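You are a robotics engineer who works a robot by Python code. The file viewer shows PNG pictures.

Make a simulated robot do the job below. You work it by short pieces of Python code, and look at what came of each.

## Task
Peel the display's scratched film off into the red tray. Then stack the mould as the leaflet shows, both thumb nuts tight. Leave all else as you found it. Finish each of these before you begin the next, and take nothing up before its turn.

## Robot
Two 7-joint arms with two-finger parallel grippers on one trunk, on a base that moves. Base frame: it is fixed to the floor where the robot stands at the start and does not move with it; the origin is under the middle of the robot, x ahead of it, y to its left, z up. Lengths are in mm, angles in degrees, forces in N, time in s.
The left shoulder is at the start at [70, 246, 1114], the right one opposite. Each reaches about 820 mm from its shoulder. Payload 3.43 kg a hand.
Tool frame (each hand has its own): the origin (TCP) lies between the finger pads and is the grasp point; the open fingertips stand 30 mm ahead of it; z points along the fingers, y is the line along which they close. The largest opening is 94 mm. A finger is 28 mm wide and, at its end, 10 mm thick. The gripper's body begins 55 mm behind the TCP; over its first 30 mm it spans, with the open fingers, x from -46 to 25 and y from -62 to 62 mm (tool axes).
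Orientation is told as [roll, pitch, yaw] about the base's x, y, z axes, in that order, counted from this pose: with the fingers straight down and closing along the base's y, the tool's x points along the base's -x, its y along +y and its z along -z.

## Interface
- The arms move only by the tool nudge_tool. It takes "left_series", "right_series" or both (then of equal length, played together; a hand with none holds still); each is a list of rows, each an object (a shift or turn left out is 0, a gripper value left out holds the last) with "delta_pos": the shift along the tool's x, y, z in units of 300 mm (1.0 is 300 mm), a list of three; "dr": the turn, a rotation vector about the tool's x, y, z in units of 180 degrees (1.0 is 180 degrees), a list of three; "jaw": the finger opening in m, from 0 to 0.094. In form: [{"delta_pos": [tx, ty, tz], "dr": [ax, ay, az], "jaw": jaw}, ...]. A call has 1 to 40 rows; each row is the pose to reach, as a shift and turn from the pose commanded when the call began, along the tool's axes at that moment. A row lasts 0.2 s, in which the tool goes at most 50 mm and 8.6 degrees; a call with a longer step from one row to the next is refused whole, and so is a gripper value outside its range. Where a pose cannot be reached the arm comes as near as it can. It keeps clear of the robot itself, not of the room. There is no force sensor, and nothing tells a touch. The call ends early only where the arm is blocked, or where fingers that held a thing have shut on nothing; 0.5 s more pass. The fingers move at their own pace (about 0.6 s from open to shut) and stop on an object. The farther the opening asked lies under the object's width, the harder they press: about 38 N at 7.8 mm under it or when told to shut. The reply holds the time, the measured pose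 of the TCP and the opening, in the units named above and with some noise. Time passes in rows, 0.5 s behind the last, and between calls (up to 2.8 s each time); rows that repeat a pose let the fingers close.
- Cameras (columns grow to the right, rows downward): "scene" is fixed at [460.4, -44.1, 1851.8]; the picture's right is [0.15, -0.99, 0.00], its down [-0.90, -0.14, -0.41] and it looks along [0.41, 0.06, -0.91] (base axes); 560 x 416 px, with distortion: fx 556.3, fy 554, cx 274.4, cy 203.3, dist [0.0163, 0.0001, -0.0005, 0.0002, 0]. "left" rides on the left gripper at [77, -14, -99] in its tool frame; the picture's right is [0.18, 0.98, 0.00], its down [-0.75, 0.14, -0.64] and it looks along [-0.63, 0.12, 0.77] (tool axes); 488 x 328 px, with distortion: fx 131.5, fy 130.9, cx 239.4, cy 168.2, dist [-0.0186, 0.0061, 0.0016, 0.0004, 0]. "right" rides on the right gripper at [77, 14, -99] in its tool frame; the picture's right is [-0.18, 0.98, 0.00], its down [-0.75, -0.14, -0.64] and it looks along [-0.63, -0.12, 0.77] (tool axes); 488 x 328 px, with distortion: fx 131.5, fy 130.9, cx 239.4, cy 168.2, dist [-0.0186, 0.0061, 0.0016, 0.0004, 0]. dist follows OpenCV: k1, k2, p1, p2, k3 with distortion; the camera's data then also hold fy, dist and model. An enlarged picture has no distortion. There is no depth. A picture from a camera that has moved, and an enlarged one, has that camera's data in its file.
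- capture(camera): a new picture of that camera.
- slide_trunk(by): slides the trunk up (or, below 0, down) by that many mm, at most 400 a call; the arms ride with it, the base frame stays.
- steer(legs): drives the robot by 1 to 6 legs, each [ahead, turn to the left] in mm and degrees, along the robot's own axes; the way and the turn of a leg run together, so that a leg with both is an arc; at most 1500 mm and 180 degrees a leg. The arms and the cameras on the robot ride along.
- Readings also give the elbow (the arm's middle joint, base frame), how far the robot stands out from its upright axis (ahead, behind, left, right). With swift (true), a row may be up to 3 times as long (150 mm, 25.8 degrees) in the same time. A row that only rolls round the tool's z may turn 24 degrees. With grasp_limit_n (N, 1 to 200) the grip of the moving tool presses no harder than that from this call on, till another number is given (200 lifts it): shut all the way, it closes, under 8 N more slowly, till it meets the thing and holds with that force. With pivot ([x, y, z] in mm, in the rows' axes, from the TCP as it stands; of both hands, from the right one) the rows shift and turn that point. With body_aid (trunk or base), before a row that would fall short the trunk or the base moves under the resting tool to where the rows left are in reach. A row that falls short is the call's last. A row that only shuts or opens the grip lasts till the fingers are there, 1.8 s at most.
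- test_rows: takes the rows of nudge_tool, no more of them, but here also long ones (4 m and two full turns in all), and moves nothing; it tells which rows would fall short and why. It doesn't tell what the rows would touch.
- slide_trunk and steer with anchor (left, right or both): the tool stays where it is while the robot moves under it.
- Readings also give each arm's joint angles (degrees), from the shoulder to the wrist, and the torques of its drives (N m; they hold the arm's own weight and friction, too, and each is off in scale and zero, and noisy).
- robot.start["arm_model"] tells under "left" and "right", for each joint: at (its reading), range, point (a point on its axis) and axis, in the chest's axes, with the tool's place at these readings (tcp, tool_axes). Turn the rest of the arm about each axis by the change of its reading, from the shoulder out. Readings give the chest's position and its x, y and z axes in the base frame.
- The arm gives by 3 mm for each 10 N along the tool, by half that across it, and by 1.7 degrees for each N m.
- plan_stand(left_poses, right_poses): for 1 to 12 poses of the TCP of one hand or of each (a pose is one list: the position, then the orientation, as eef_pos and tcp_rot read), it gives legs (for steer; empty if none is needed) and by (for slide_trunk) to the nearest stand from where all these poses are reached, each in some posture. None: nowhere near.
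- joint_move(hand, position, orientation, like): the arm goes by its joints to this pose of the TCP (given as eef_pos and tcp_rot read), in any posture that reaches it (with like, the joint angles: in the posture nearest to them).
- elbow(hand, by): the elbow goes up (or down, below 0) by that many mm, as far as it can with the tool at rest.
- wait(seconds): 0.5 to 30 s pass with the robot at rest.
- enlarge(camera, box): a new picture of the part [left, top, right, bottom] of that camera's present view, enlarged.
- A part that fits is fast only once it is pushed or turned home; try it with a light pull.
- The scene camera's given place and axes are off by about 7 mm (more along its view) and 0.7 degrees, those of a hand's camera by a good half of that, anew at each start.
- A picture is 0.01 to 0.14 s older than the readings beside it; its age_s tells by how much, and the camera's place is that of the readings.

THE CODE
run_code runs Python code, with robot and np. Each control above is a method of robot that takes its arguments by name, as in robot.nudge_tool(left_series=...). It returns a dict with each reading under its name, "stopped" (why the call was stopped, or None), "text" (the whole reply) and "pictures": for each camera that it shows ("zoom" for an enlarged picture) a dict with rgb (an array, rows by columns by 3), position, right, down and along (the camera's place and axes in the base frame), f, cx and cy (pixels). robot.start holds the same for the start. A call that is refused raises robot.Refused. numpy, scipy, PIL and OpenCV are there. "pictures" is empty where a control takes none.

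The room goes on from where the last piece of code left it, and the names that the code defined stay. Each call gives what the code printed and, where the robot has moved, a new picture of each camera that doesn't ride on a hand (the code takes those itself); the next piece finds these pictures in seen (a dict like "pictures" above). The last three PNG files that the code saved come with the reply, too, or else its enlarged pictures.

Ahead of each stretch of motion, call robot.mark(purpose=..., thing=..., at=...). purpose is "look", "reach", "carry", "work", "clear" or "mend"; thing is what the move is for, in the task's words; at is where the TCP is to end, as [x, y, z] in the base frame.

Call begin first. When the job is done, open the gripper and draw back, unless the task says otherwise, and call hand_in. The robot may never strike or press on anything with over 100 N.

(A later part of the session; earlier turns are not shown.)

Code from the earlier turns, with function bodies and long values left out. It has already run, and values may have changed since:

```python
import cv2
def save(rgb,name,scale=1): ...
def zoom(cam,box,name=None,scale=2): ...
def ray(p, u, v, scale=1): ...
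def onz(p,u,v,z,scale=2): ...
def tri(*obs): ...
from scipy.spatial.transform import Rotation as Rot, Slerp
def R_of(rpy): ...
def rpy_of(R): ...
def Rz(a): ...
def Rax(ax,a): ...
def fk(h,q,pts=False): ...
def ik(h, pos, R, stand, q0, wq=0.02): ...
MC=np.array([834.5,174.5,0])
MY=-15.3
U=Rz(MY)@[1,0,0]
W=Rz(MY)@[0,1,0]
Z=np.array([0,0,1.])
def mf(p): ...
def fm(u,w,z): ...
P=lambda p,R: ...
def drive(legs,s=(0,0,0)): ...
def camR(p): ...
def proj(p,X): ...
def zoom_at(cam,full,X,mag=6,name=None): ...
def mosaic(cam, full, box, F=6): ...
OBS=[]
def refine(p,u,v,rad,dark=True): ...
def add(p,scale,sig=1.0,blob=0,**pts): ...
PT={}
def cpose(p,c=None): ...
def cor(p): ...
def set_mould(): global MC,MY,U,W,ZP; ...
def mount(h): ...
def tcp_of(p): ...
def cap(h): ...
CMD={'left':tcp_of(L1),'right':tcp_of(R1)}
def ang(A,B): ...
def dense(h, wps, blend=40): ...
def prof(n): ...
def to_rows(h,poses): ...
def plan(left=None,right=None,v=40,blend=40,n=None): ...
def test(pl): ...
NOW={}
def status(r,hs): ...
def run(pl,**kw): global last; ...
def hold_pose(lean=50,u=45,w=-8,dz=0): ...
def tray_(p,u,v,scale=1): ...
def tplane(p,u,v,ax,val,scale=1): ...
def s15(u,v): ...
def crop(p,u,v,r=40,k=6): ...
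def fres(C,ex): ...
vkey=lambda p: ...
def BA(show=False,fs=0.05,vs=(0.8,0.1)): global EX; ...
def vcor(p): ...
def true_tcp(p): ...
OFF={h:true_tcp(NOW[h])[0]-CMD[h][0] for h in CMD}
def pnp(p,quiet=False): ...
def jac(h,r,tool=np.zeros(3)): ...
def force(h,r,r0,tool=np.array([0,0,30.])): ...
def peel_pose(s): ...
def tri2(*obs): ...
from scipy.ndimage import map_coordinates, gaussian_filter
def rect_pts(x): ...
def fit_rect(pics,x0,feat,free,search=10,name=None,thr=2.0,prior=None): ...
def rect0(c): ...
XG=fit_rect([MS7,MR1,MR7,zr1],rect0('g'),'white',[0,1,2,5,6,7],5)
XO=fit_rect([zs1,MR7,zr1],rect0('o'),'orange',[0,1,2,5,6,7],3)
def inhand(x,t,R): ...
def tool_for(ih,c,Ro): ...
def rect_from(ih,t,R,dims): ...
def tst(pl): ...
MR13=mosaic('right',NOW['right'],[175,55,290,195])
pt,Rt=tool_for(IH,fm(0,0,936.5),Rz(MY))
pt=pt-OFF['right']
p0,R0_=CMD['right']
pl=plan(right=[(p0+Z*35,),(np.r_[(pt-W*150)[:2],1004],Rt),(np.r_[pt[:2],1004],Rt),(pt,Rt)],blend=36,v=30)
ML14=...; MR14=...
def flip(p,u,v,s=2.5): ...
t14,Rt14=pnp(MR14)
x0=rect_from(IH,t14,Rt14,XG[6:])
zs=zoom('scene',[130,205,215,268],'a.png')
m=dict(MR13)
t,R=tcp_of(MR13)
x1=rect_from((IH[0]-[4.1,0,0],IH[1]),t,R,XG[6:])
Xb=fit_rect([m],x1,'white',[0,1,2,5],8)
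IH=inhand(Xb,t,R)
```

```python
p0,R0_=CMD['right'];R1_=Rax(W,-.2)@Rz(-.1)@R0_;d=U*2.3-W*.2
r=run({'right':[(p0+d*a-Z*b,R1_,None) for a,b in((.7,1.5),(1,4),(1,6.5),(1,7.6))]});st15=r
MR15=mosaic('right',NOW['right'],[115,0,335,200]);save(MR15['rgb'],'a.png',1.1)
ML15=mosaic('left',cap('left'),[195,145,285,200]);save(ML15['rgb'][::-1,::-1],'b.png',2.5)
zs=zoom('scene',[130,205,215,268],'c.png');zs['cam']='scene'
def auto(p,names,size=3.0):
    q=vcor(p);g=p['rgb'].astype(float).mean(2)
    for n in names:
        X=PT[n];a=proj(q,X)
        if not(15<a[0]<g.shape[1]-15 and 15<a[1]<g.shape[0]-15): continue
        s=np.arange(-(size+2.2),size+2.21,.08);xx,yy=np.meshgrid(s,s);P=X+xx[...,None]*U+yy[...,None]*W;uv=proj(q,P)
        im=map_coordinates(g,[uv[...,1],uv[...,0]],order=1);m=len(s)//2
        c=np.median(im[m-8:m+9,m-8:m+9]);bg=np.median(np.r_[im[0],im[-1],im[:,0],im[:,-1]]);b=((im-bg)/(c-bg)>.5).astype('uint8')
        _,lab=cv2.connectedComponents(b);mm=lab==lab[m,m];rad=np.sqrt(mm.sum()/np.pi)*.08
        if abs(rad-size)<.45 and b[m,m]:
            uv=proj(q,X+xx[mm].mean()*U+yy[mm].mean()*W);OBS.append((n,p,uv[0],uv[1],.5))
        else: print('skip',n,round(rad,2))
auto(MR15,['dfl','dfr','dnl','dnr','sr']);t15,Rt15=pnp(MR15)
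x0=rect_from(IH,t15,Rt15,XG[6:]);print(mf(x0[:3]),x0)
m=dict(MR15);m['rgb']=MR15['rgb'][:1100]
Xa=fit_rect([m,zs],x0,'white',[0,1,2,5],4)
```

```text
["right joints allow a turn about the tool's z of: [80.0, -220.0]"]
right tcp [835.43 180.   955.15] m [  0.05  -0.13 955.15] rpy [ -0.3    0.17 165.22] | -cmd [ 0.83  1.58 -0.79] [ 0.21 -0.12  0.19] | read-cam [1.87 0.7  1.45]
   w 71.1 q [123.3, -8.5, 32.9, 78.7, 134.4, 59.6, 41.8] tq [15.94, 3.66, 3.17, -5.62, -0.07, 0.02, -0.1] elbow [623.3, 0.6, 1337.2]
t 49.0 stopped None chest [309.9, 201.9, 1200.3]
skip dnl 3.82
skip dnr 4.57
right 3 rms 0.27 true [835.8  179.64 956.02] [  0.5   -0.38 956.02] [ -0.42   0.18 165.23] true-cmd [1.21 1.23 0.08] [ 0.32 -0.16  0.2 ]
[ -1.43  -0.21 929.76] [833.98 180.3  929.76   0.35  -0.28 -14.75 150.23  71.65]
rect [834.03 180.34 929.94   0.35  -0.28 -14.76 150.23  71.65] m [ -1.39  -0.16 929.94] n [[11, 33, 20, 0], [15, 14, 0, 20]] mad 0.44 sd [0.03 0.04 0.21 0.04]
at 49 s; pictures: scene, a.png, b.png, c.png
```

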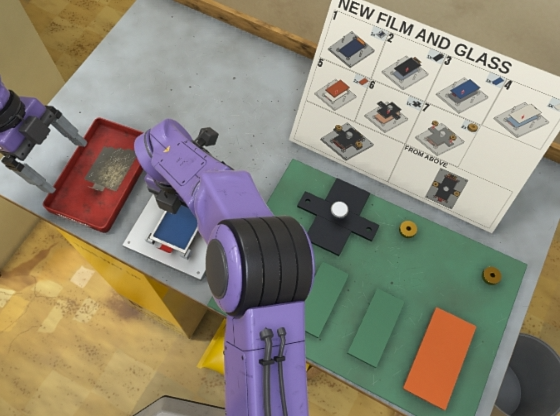

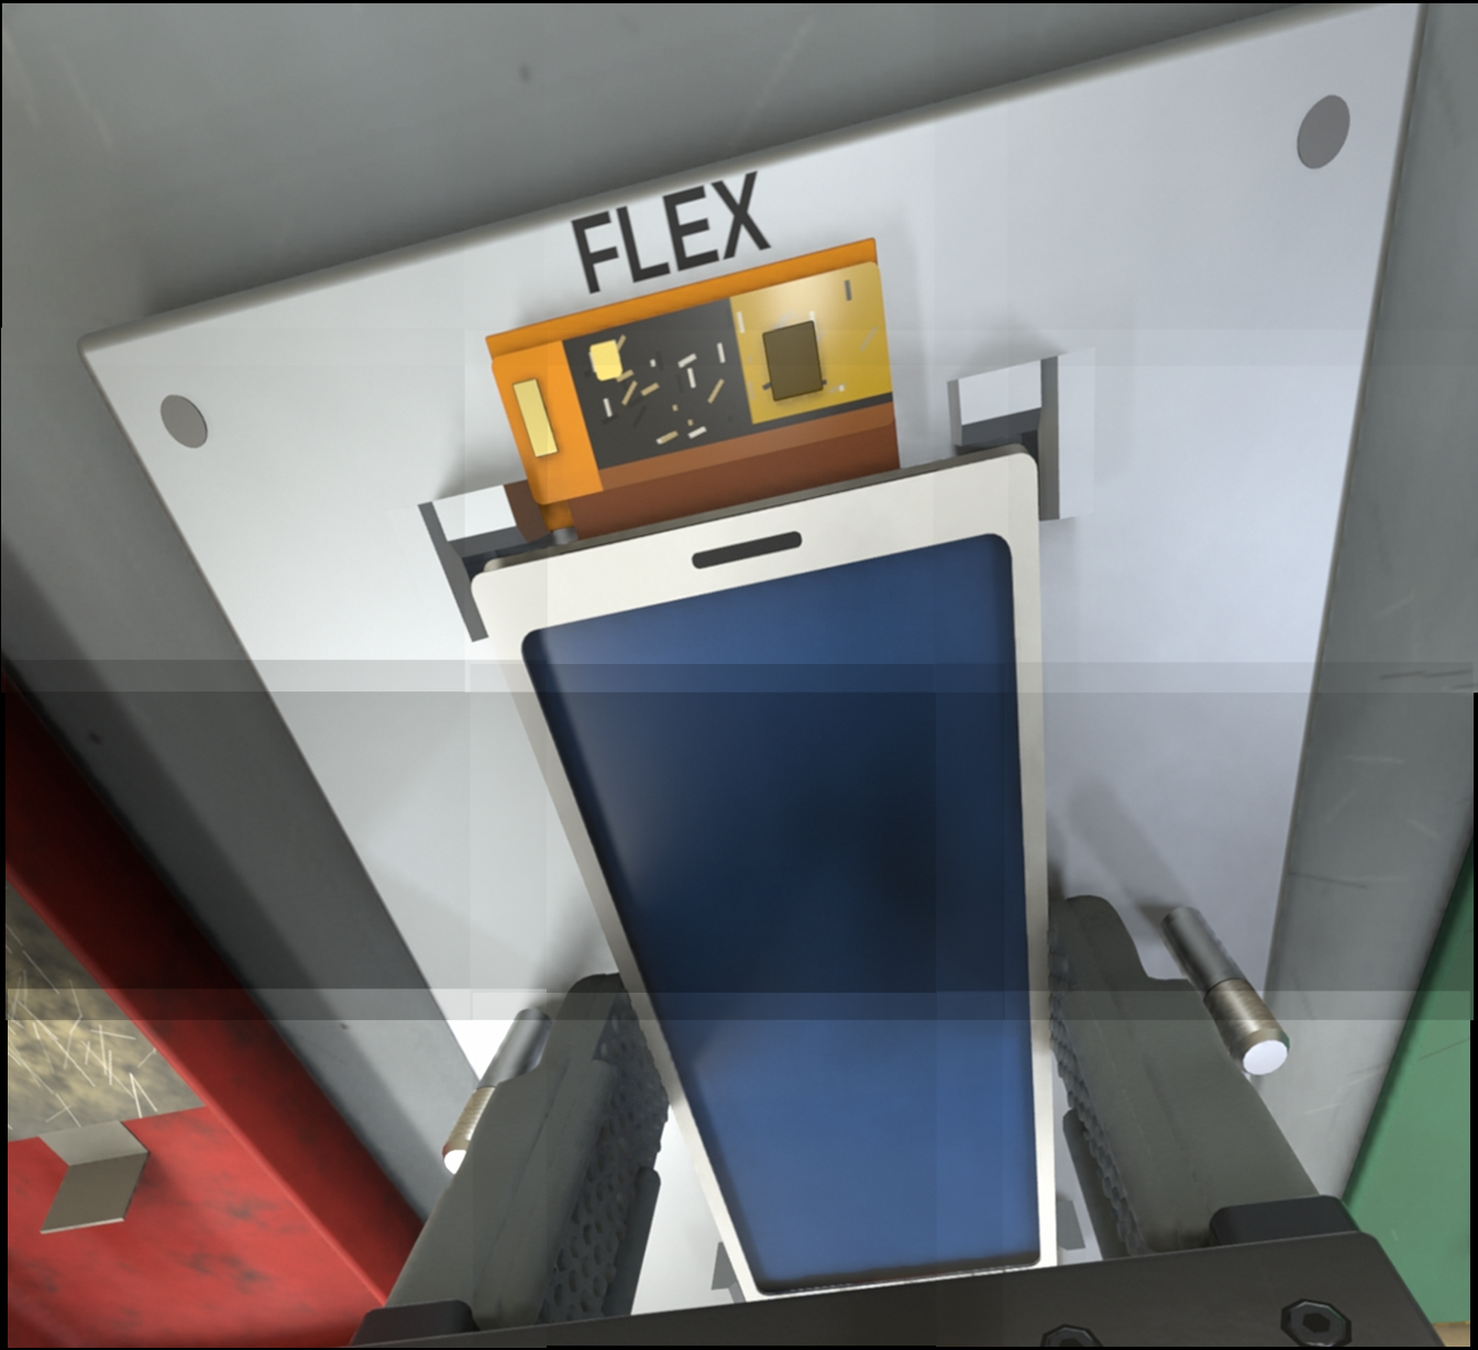

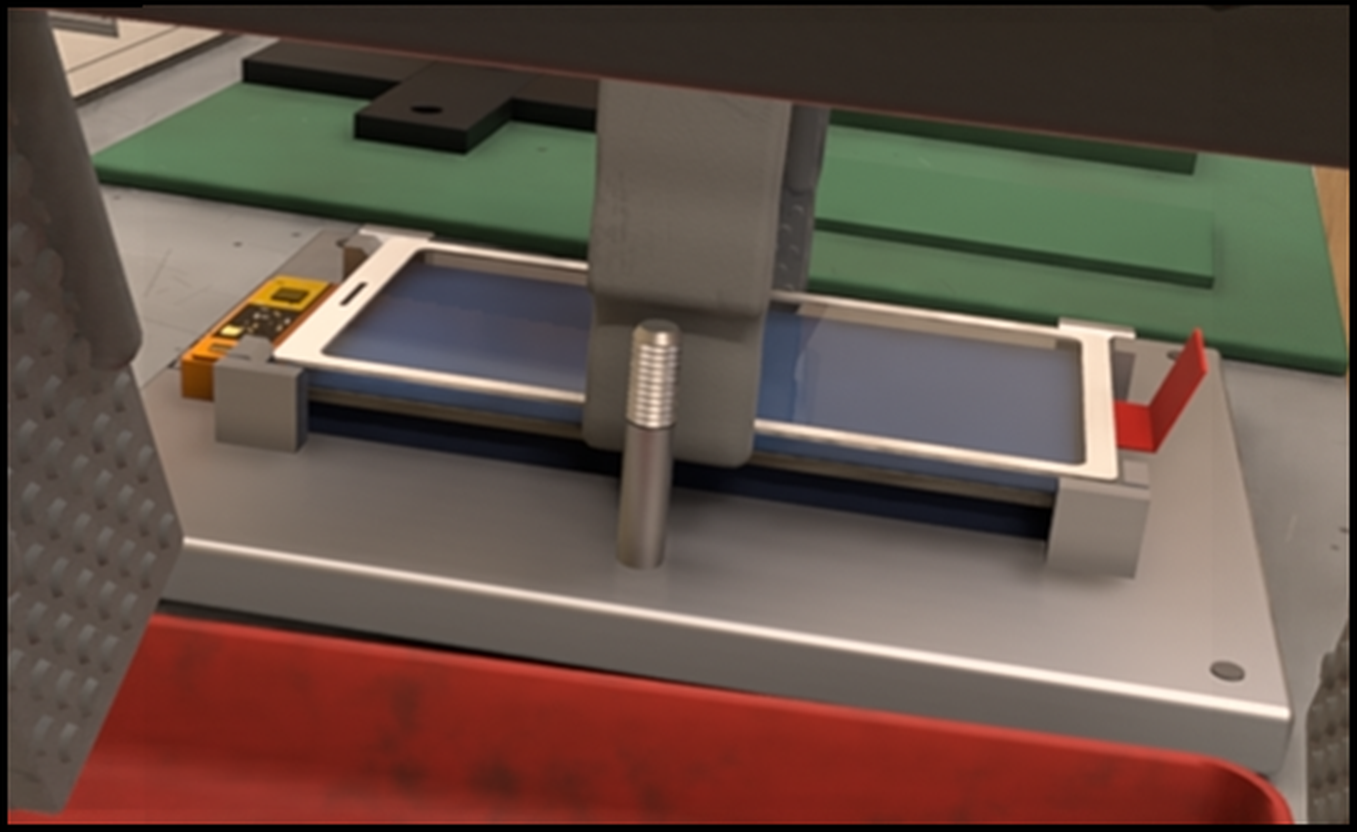

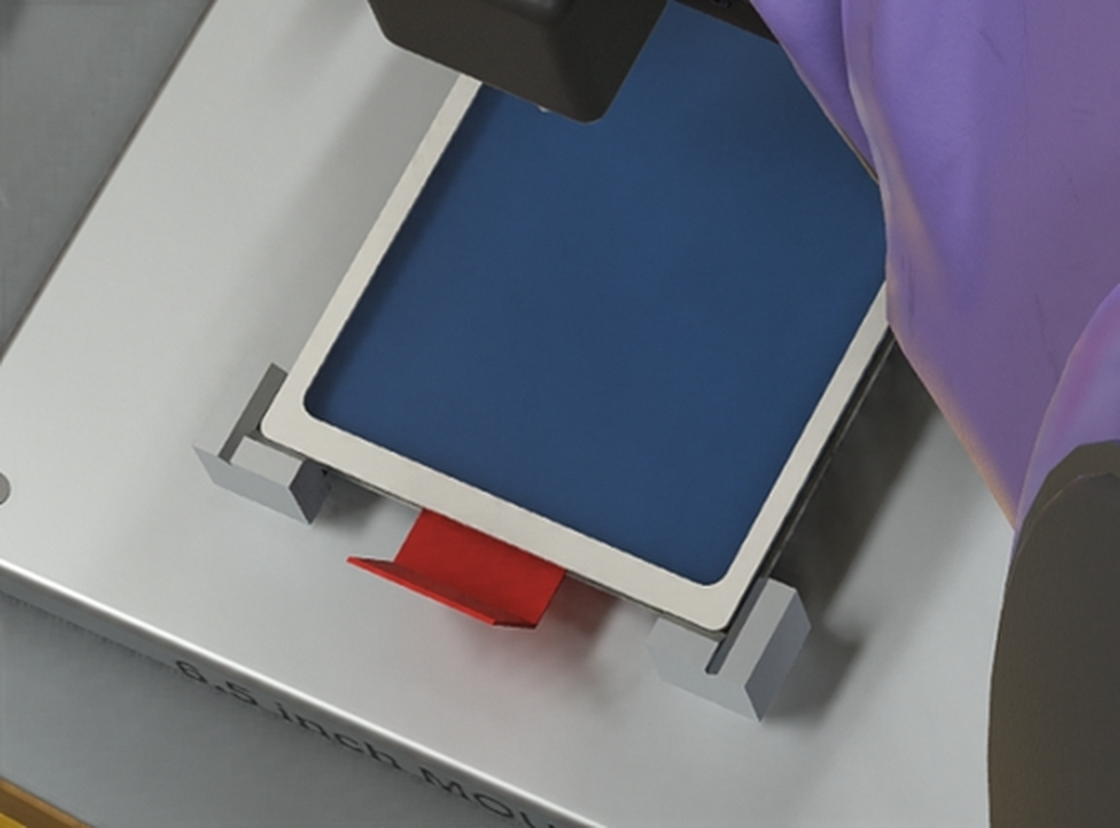

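```python
p0,R0_=CMD['right'];p1=p0+U*1.2+W*.1
r=run({'right':[(p1,R0_,None)]})
zs=zoom('scene',[130,205,215,268]);zs['cam']='scene'
x0=Xa.copy();x0[:3]+=U*1.0;Xc=fit_rect([zs],x0,'white',[0,1],5)
if abs(mf(Xc[:3])[0])<1.0:
    robot.mark(purpose='clear',thing='the glass',at=p1.tolist())
    r=run({'right':[(p1,R0_,80)]});st16=r
    MR16=mosaic('right',NOW['right'],[115,0,335,200]);save(MR16['rgb'],'a.png',1.1)
    ML16=mosaic('left',cap('left'),[195,145,285,200]);save(ML16['rgb'][::-1,::-1],'b.png',2.5)
    zs=zoom('scene',[130,205,215,268],'c.png');zs['cam']='scene'
    auto(MR16,['dfl','dfr','sr']);t16,Rt16=pnp(MR16)
    m=dict(MR16);m['rgb']=MR16['rgb'][:1100]
    Xa=fit_rect([m,zs],np.r_[fm(-.3,0,927),0,0,MY,XG[6:]],'white',[0,1,2,3,4,5],5)
```

```text
["right joints allow a turn about the tool's z of: [80.0, -220.0]"]
right tcp [837.02 178.89 956.29] m [  1.86  -0.79 956.29] rpy [ -0.28   0.21 165.34] | -cmd [1.23 0.69 0.35] [ 0.18 -0.16  0.31] | read-cam [ 0.78  1.11 -0.29]
   w 71.1 q [123.2, -8.5, 32.9, 78.5, 134.4, 59.8, 41.6] tq [15.65, 4.47, 3.12, -5.38, -0.04, 0.0, -0.1] elbow [623.3, 0.6, 1337.2]
t 49.5 stopped None chest [309.9, 202.0, 1200.3]
rect [835.27 179.72 929.94   0.35  -0.28 -14.76 150.23  71.65] m [ -0.04  -0.44 929.94] n [[15, 13, 0, 20]] mad 0.28 sd [0.07 0.1 ]
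["right joints allow a turn about the tool's z of: [80.0, -220.0]"]
right tcp [837.38 178.89 956.12] m [  2.21  -0.7  956.12] rpy [ -0.26   0.19 165.32] | -cmd [1.6  0.69 0.18] [ 0.16 -0.13  0.29] | read-cam [ 0.82  1.11 -0.42]
   w 80.1 q [123.1, -8.5, 32.9, 78.4, 134.3, 59.9, 41.5] tq [16.34, 3.76, 3.2, -4.87, -0.02, -0.06, -0.02] elbow [625.8, 0.2, 1333.3]
t 50.1 stopped None chest [310.1, 201.9, 1200.3]
skip sr 4.31
right 2 rms 0.11 true [837.24 179.16 955.82] [  2.01  -0.48 955.82] [ -0.26   0.17 165.2 ] true-cmd [ 1.46  0.96 -0.12] [ 0.17 -0.12  0.17]
rect [835.21 179.83 926.46  -0.32   0.09 -14.71 150.23  71.65] m [ -0.12  -0.35 926.46] n [[10, 34, 20, 0], [16, 13, 0, 20]] mad 0.25 sd [0.04 0.04 0.14 0.28 0.21 0.04]
at 50 s; pictures: scene, a.png, b.png, c.png
```

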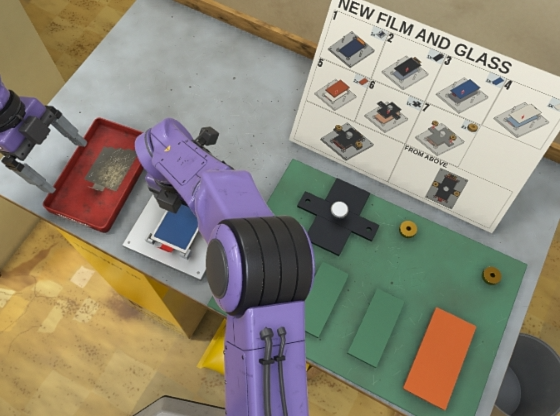

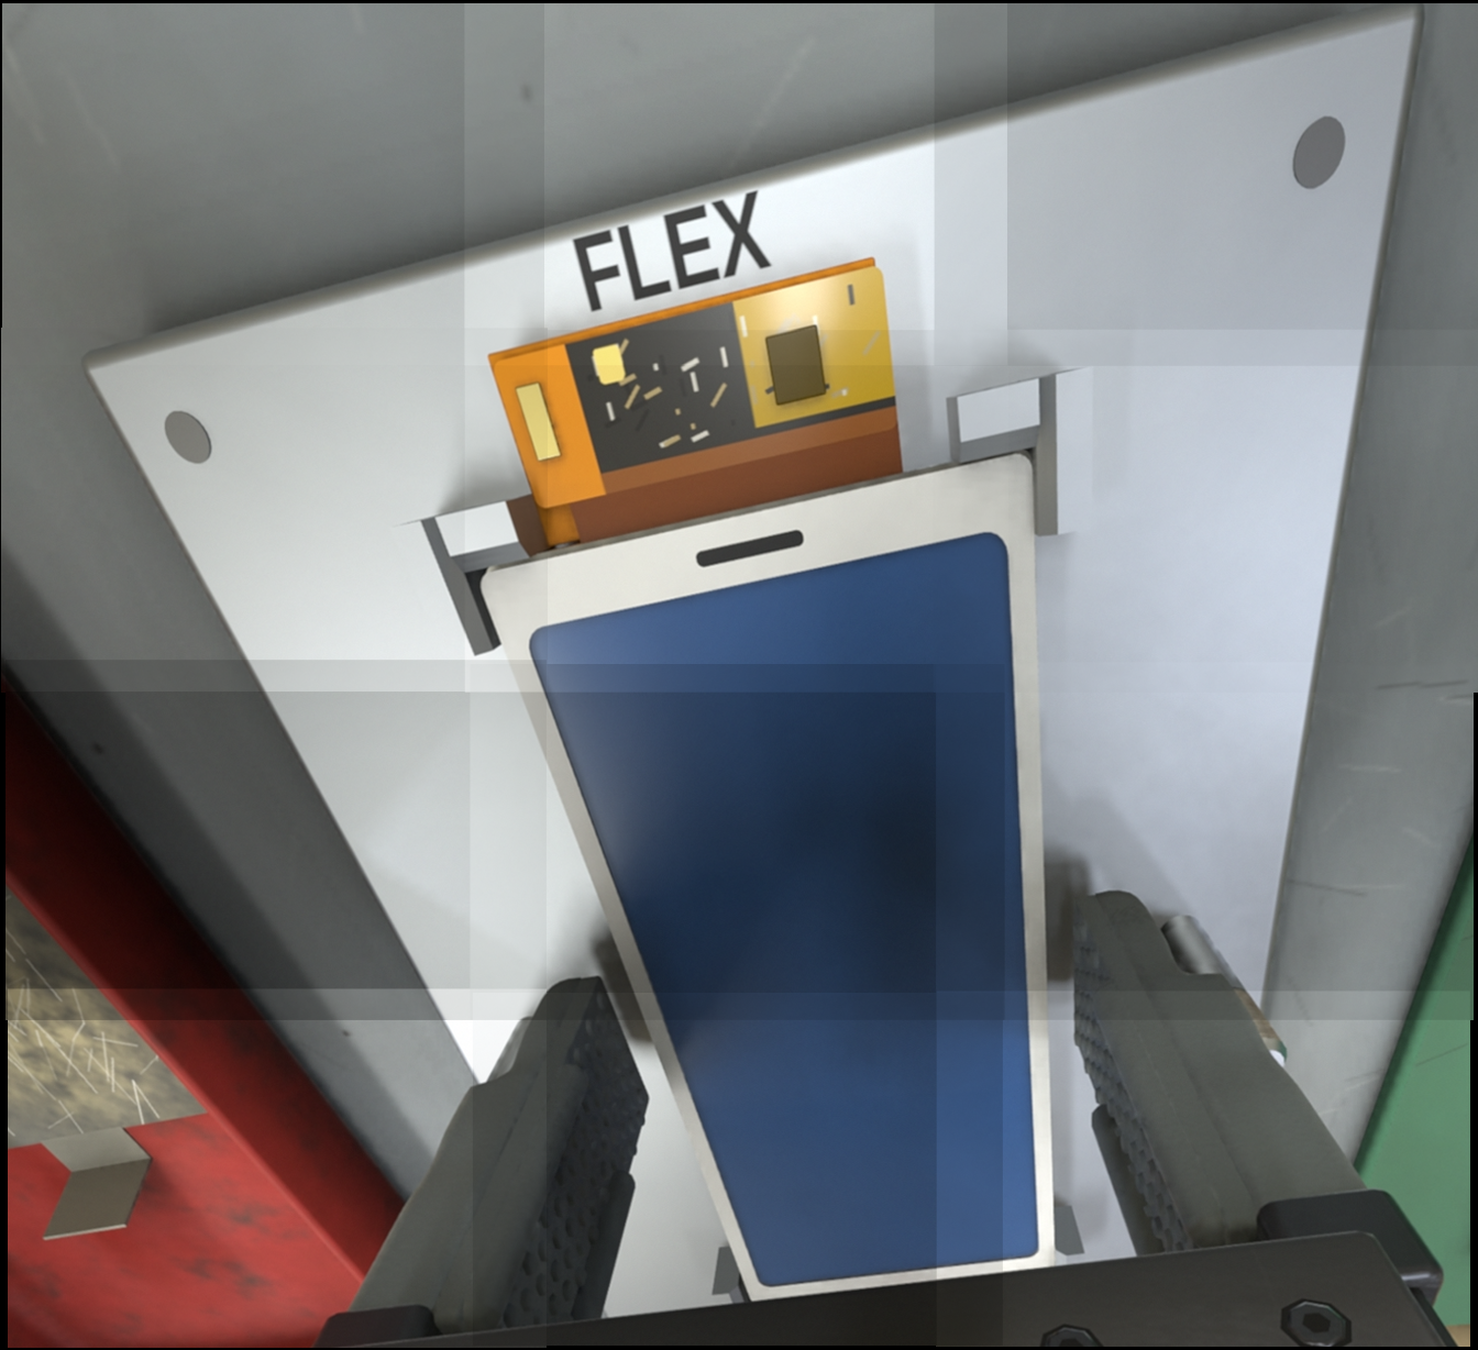

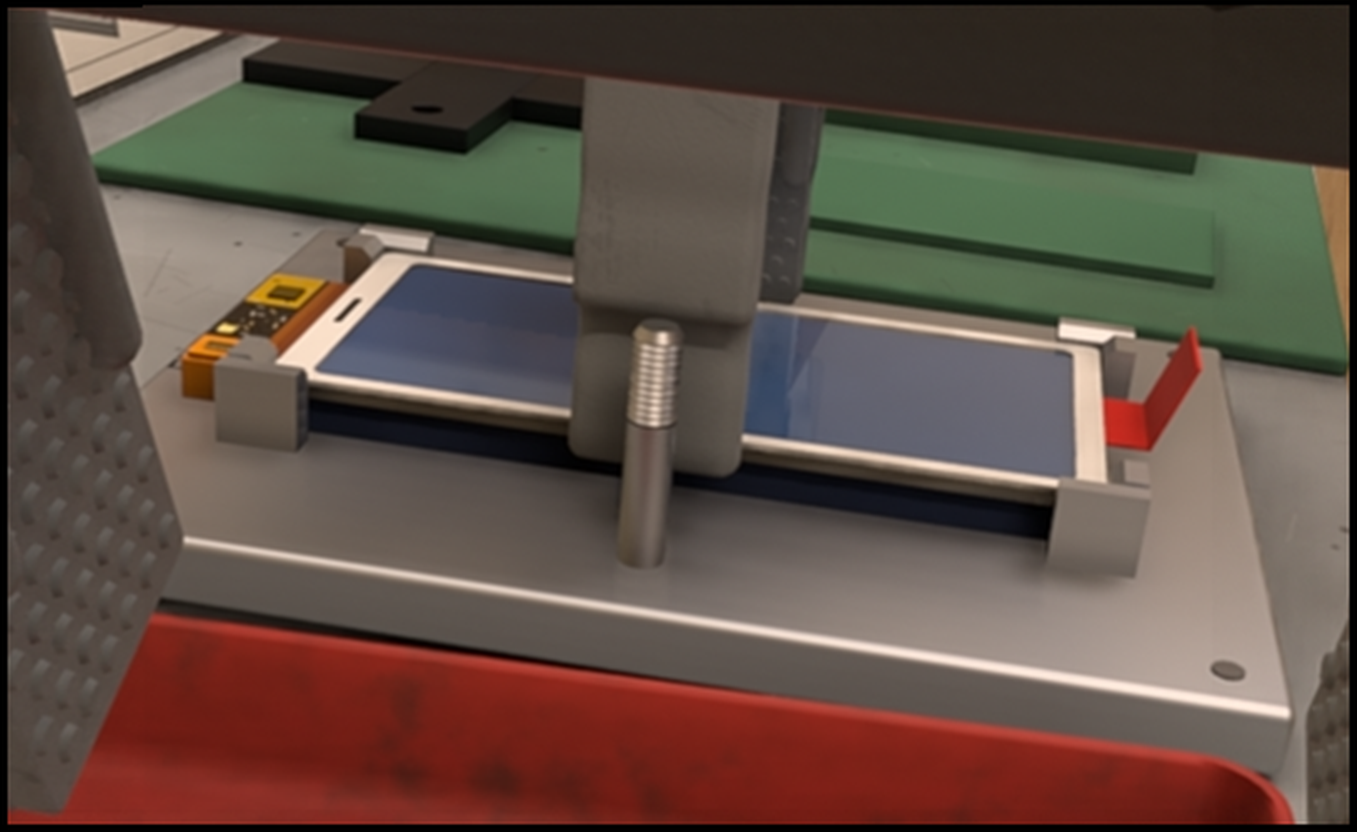

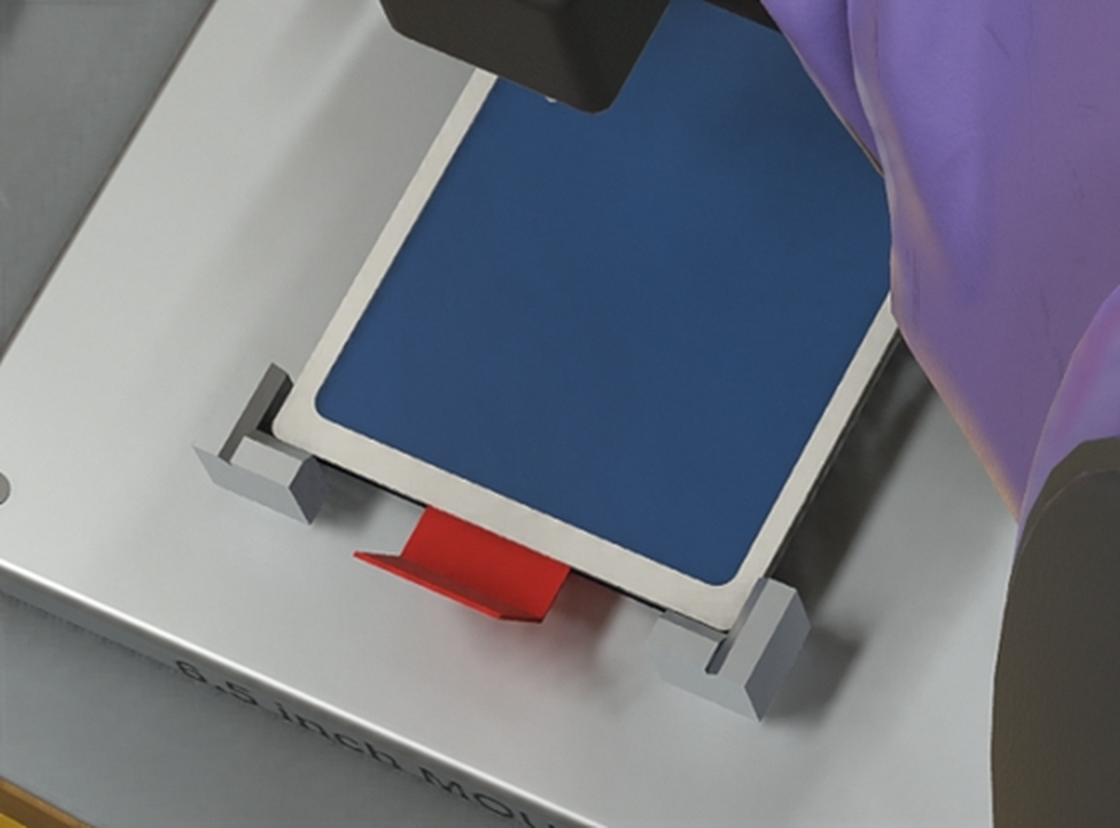

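```python
PT.pop('chip');OBS[:]=[o for o in OBS if o[0]!='chip' or o[1] not in (None,)] if False else [o for o in OBS if o[0]!='chip']
OFF['right']=np.array([4,1.5,-1.5]);Ro=R_of([0,0,XO[5]-180-.12]);por=np.r_[XO[:2],945.6]-OFF['right']
p0,R0_=CMD['right']
pl=plan(right=[(np.r_[p0[:2],1008],R0_,80),(np.r_[(p0-W*140)[:2],1006],R0_,84),(por+Z*48,Ro,88),(por+Z*9,Ro,88)],blend=32,v=42)
pl['right']+=[(por+Z*a,Ro,None) for a in(3,0)]
print([mf(p).round(0).tolist() for p,_,_ in pl['right']])
if tst(pl):
    robot.mark(purpose='reach',thing='the orange pad',at=np.r_[XO[:2],945.6].tolist())
    r=run(pl);st17=r
    MR17=mosaic('right',NOW['right'],[150,40,320,200]);save(MR17['rgb'],'a.png',1.2)
    MS17=mosaic('scene',cap('scene'),[120,148,255,285]);save(MS17['rgb'],'b.png',1.4)
    m=dict(MR17);m['rgb']=MR17['rgb'][:860]
    Xa=fit_rect([m],XO,'orange',[0,1,2,5],24);t,R=tcp_of(MR17);print(inhand(Xa,t,R)[0])
```

```text
[[1.0, -2.0, 964.0], [1.0, -2.0, 985.0], [1.0, -13.0, 1007.0], [1.0, -52.0, 1007.0], [1.0, -91.0, 1007.0], [1.0, -131.0, 1006.0], [-4.0, -169.0, 1005.0], [-11.0, -208.0, 1004.0], [-18.0, -247.0, 1003.0], [-25.0, -285.0, 1002.0], [-33.0, -324.0, 1000.0], [-40.0, -363.0, 999.0], [-47.0, -401.0, 998.0], [-54.0, -440.0, 997.0], [-61.0, -479.0, 996.0], [-65.0, -502.0, 984.0], [-65.0, -502.0, 964.0], [-65.0, -502.0, 956.0], [-65.0, -502.0, 950.0], [-65.0, -502.0, 947.0]]
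every row is in reach
["right joints allow a turn about the tool's z of: [190.0, -180.0]"]
right tcp [ 646.58 -287.52  945.53] m [ -62.62 -500.44  945.53] rpy [ -0.06   0.06 161.5 ] | -cmd [ 2.86  0.99 -1.57] [ 0.04 -0.08 -0.  ] | read-cam [ 1.62 -0.28 -0.53]
   w 89.0 q [162.9, 36.7, -30.0, 118.6, 130.4, 37.9, -0.8] tq [8.0, -8.04, 2.43, -3.37, -0.01, -0.15, -0.03] elbow [454.7, -237.0, 1403.4]
t 54.7 stopped None chest [309.2, 199.8, 1199.6]
rect [ 646.99 -286.9   919.11    0.      0.    -18.44  150.09   71.59] m [ -62.38 -499.73  919.11] n [[31, 35, 20, 0]] mad 0.01 sd [0.02 0.03 0.09 0.04]
[ 0.16 -0.69 26.43]
at 55 s; pictures: scene, a.png, b.png
```

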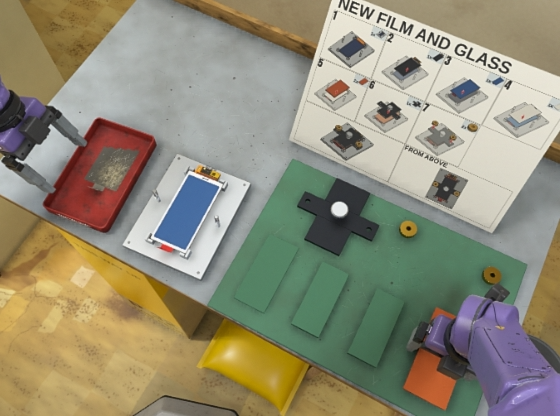

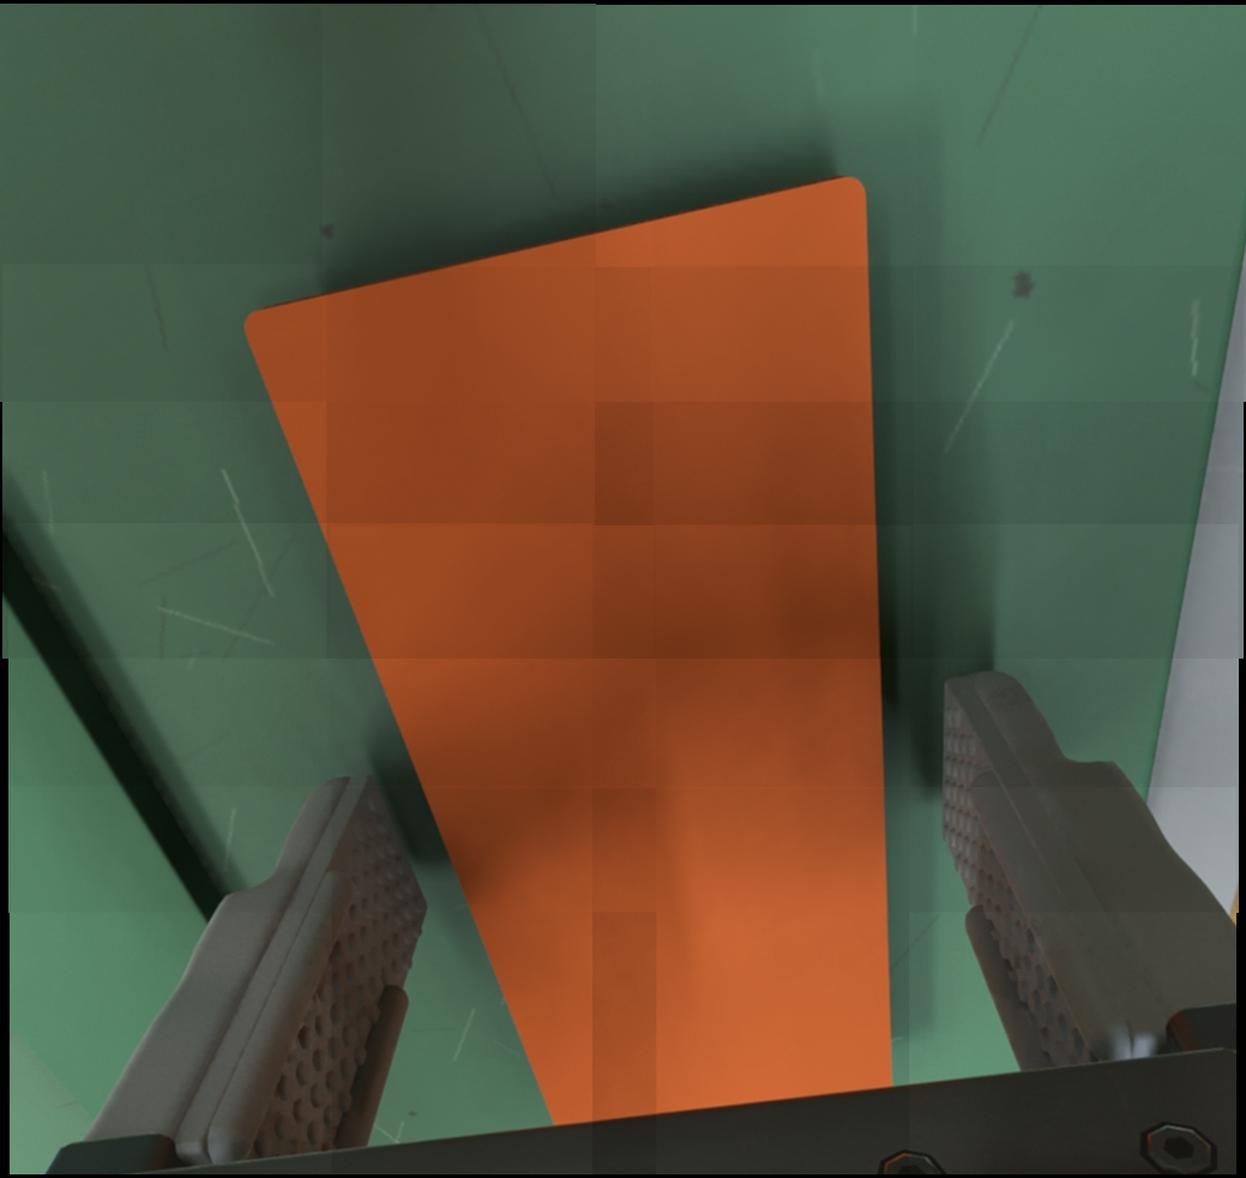

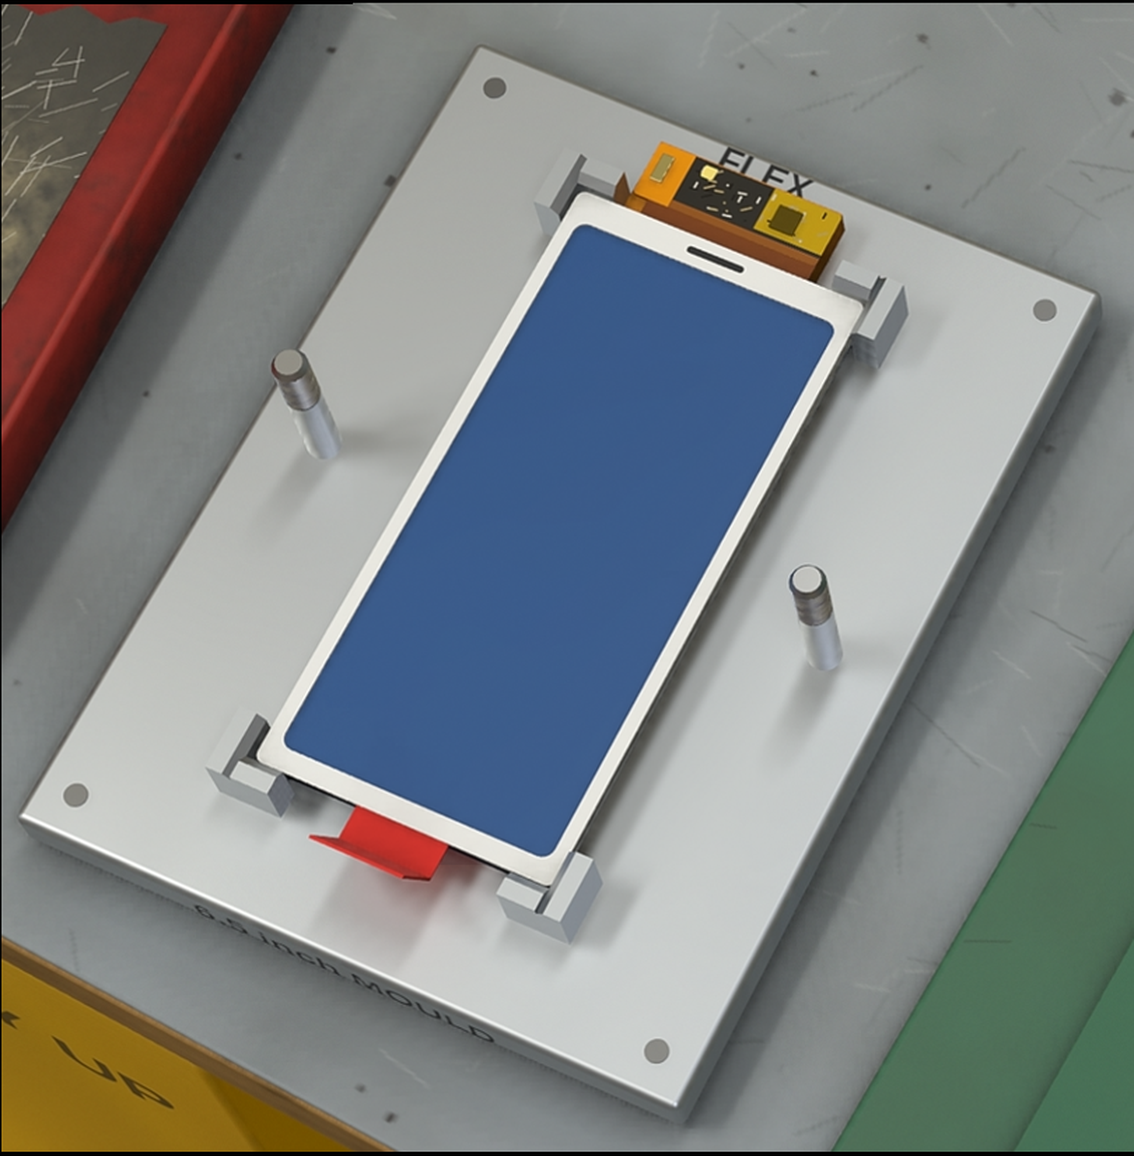

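```python
p0,R0_=CMD['right']
r=run({'right':[(p0,R0_,0)]},grasp_limit_n=12);st18=r
MR18=mosaic('right',NOW['right'],[150,40,320,200]);m=dict(MR18);m['rgb']=MR18['rgb'][:860]
Xa=fit_rect([m],Xa,'orange',[0,1,2,5],24);t,R=tcp_of(MR18);IH=inhand(Xa,t,R);print(IH[0])
OFF['right']=np.array([1.5,1.1,0])
pt,Rt=tool_for(IH,fm(0,0,939.5),Rz(MY));Rt=Rot.from_rotvec(np.radians([-.2,0,-.15])).as_matrix()@Rt;print(mf(pt),rpy_of(Rt));pt=pt-OFF['right']
pl=plan(right=[(p0+Z*35,),(np.r_[(pt-W*150)[:2],1006],Rt),(np.r_[pt[:2],1006],Rt),(pt,Rt)],blend=32,v=34)
print([mf(p).round(0).tolist() for p,_,_ in pl['right']])
if 68<r['right_gripper_width']<72.5 and IH[0][2]<27.3 and tst(pl):
    robot.mark(purpose='carry',thing='the orange pad onto the glass',at=fm(0,0,957).tolist())
    r=run(pl);st19=r
    MR19=mosaic('right',NOW['right'],[115,0,335,200]);save(MR19['rgb'],'a.png',1.1)
    ML19=mosaic('left',cap('left'),[195,145,285,200]);save(ML19['rgb'][::-1,::-1],'b.png',2.5)
    zs=zoom('scene',[130,205,215,268],'c.png');zs['cam']='scene'
    auto(MR19,['dfl','dfr','sr','dnl']);t19,Rt19=pnp(MR19)
    x0=rect_from(IH,t19,Rt19,XO[6:]);print(mf(x0[:3]),x0)
    m=dict(MR19);m['rgb']=MR19['rgb'][:1100]
    Xa=fit_rect([m],x0,'orange',[0,1,2,3,4,5],5)
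```

```text
["right joints allow a turn about the tool's z of: [190.0, -180.0]"]
right tcp [ 646.74 -287.58  945.98] m [ -62.45 -500.46  945.98] rpy [ -0.08   0.03 161.49] | -cmd [ 3.02  0.93 -1.12] [ 0.06 -0.05 -0.01] | read-cam [ 1.66 -0.32 -0.58]
   w 70.7 q [163.0, 36.7, -30.0, 118.5, 130.3, 38.1, -0.9] tq [8.87, -7.91, 2.67, -3.36, -0.01, -0.08, -0.07] elbow [454.6, -236.8, 1405.2]
t 56.2 stopped None chest [309.2, 199.7, 1199.6]
rect [ 646.98 -287.49  919.02    0.      0.    -18.38  150.09   71.59] m [ -62.24 -500.31  919.02] n [[32, 35, 20, 0]] mad 0.02 sd [0.03 0.03 0.1  0.04]
[ 0.19 -0.12 26.96]
[ -0.2   -0.16 966.46] [  0.12   0.08 164.87]
[[-65.0, -502.0, 954.0], [-65.0, -502.0, 971.0], [-62.0, -483.0, 983.0], [-56.0, -450.0, 986.0], [-50.0, -417.0, 988.0], [-44.0, -384.0, 990.0], [-38.0, -351.0, 992.0], [-32.0, -317.0, 995.0], [-25.0, -284.0, 997.0], [-19.0, -251.0, 999.0], [-13.0, -218.0, 1001.0], [-7.0, -185.0, 1004.0], [-2.0, -151.0, 1006.0], [-1.0, -118.0, 1006.0], [-1.0, -84.0, 1006.0], [-1.0, -50.0, 1006.0], [-1.0, -16.0, 1006.0], [-1.0, -2.0, 991.0], [-1.0, -2.0, 973.0], [-1.0, -2.0, 966.0]]
every row is in reach
["right joints allow a turn about the tool's z of: [90.0, -220.0]"]
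right tcp [834.8  179.78 966.13] m [ -0.51  -0.5  966.13] rpy [  0.16   0.17 164.77] | -cmd [ 1.12  0.84 -0.33] [-0.07 -0.08 -0.1 ] | read-cam [0.7  3.02 1.87]
   w 70.7 q [124.2, -7.6, 34.5, 78.8, 132.3, 61.9, 42.6] tq [17.09, 4.13, 3.77, -5.49, -0.01, -0.14, -0.01] elbow [618.8, -6.1, 1339.4]
t 60.8 stopped None chest [309.3, 200.0, 1199.7]
right 4 rms 0.36 true [835.47 180.78 967.25] [ -0.12   0.63 967.25] [ -0.03   0.17 164.72] true-cmd [1.79 1.84 0.79] [ 0.12 -0.12 -0.15]
[  0.15   0.77 940.29] [835.76 180.84 940.29  -0.05  -0.13 -15.15 150.09  71.59]
rect [835.75 180.78 939.71   0.48  -0.26 -15.16 150.09  71.59] m [  0.15   0.71 939.71] n [[31, 35, 20, 0]] mad 0.04 sd [0.09 0.24 0.44 1.83 0.17 0.05]
at 61 s; pictures: scene, a.png, b.png, c.png
```

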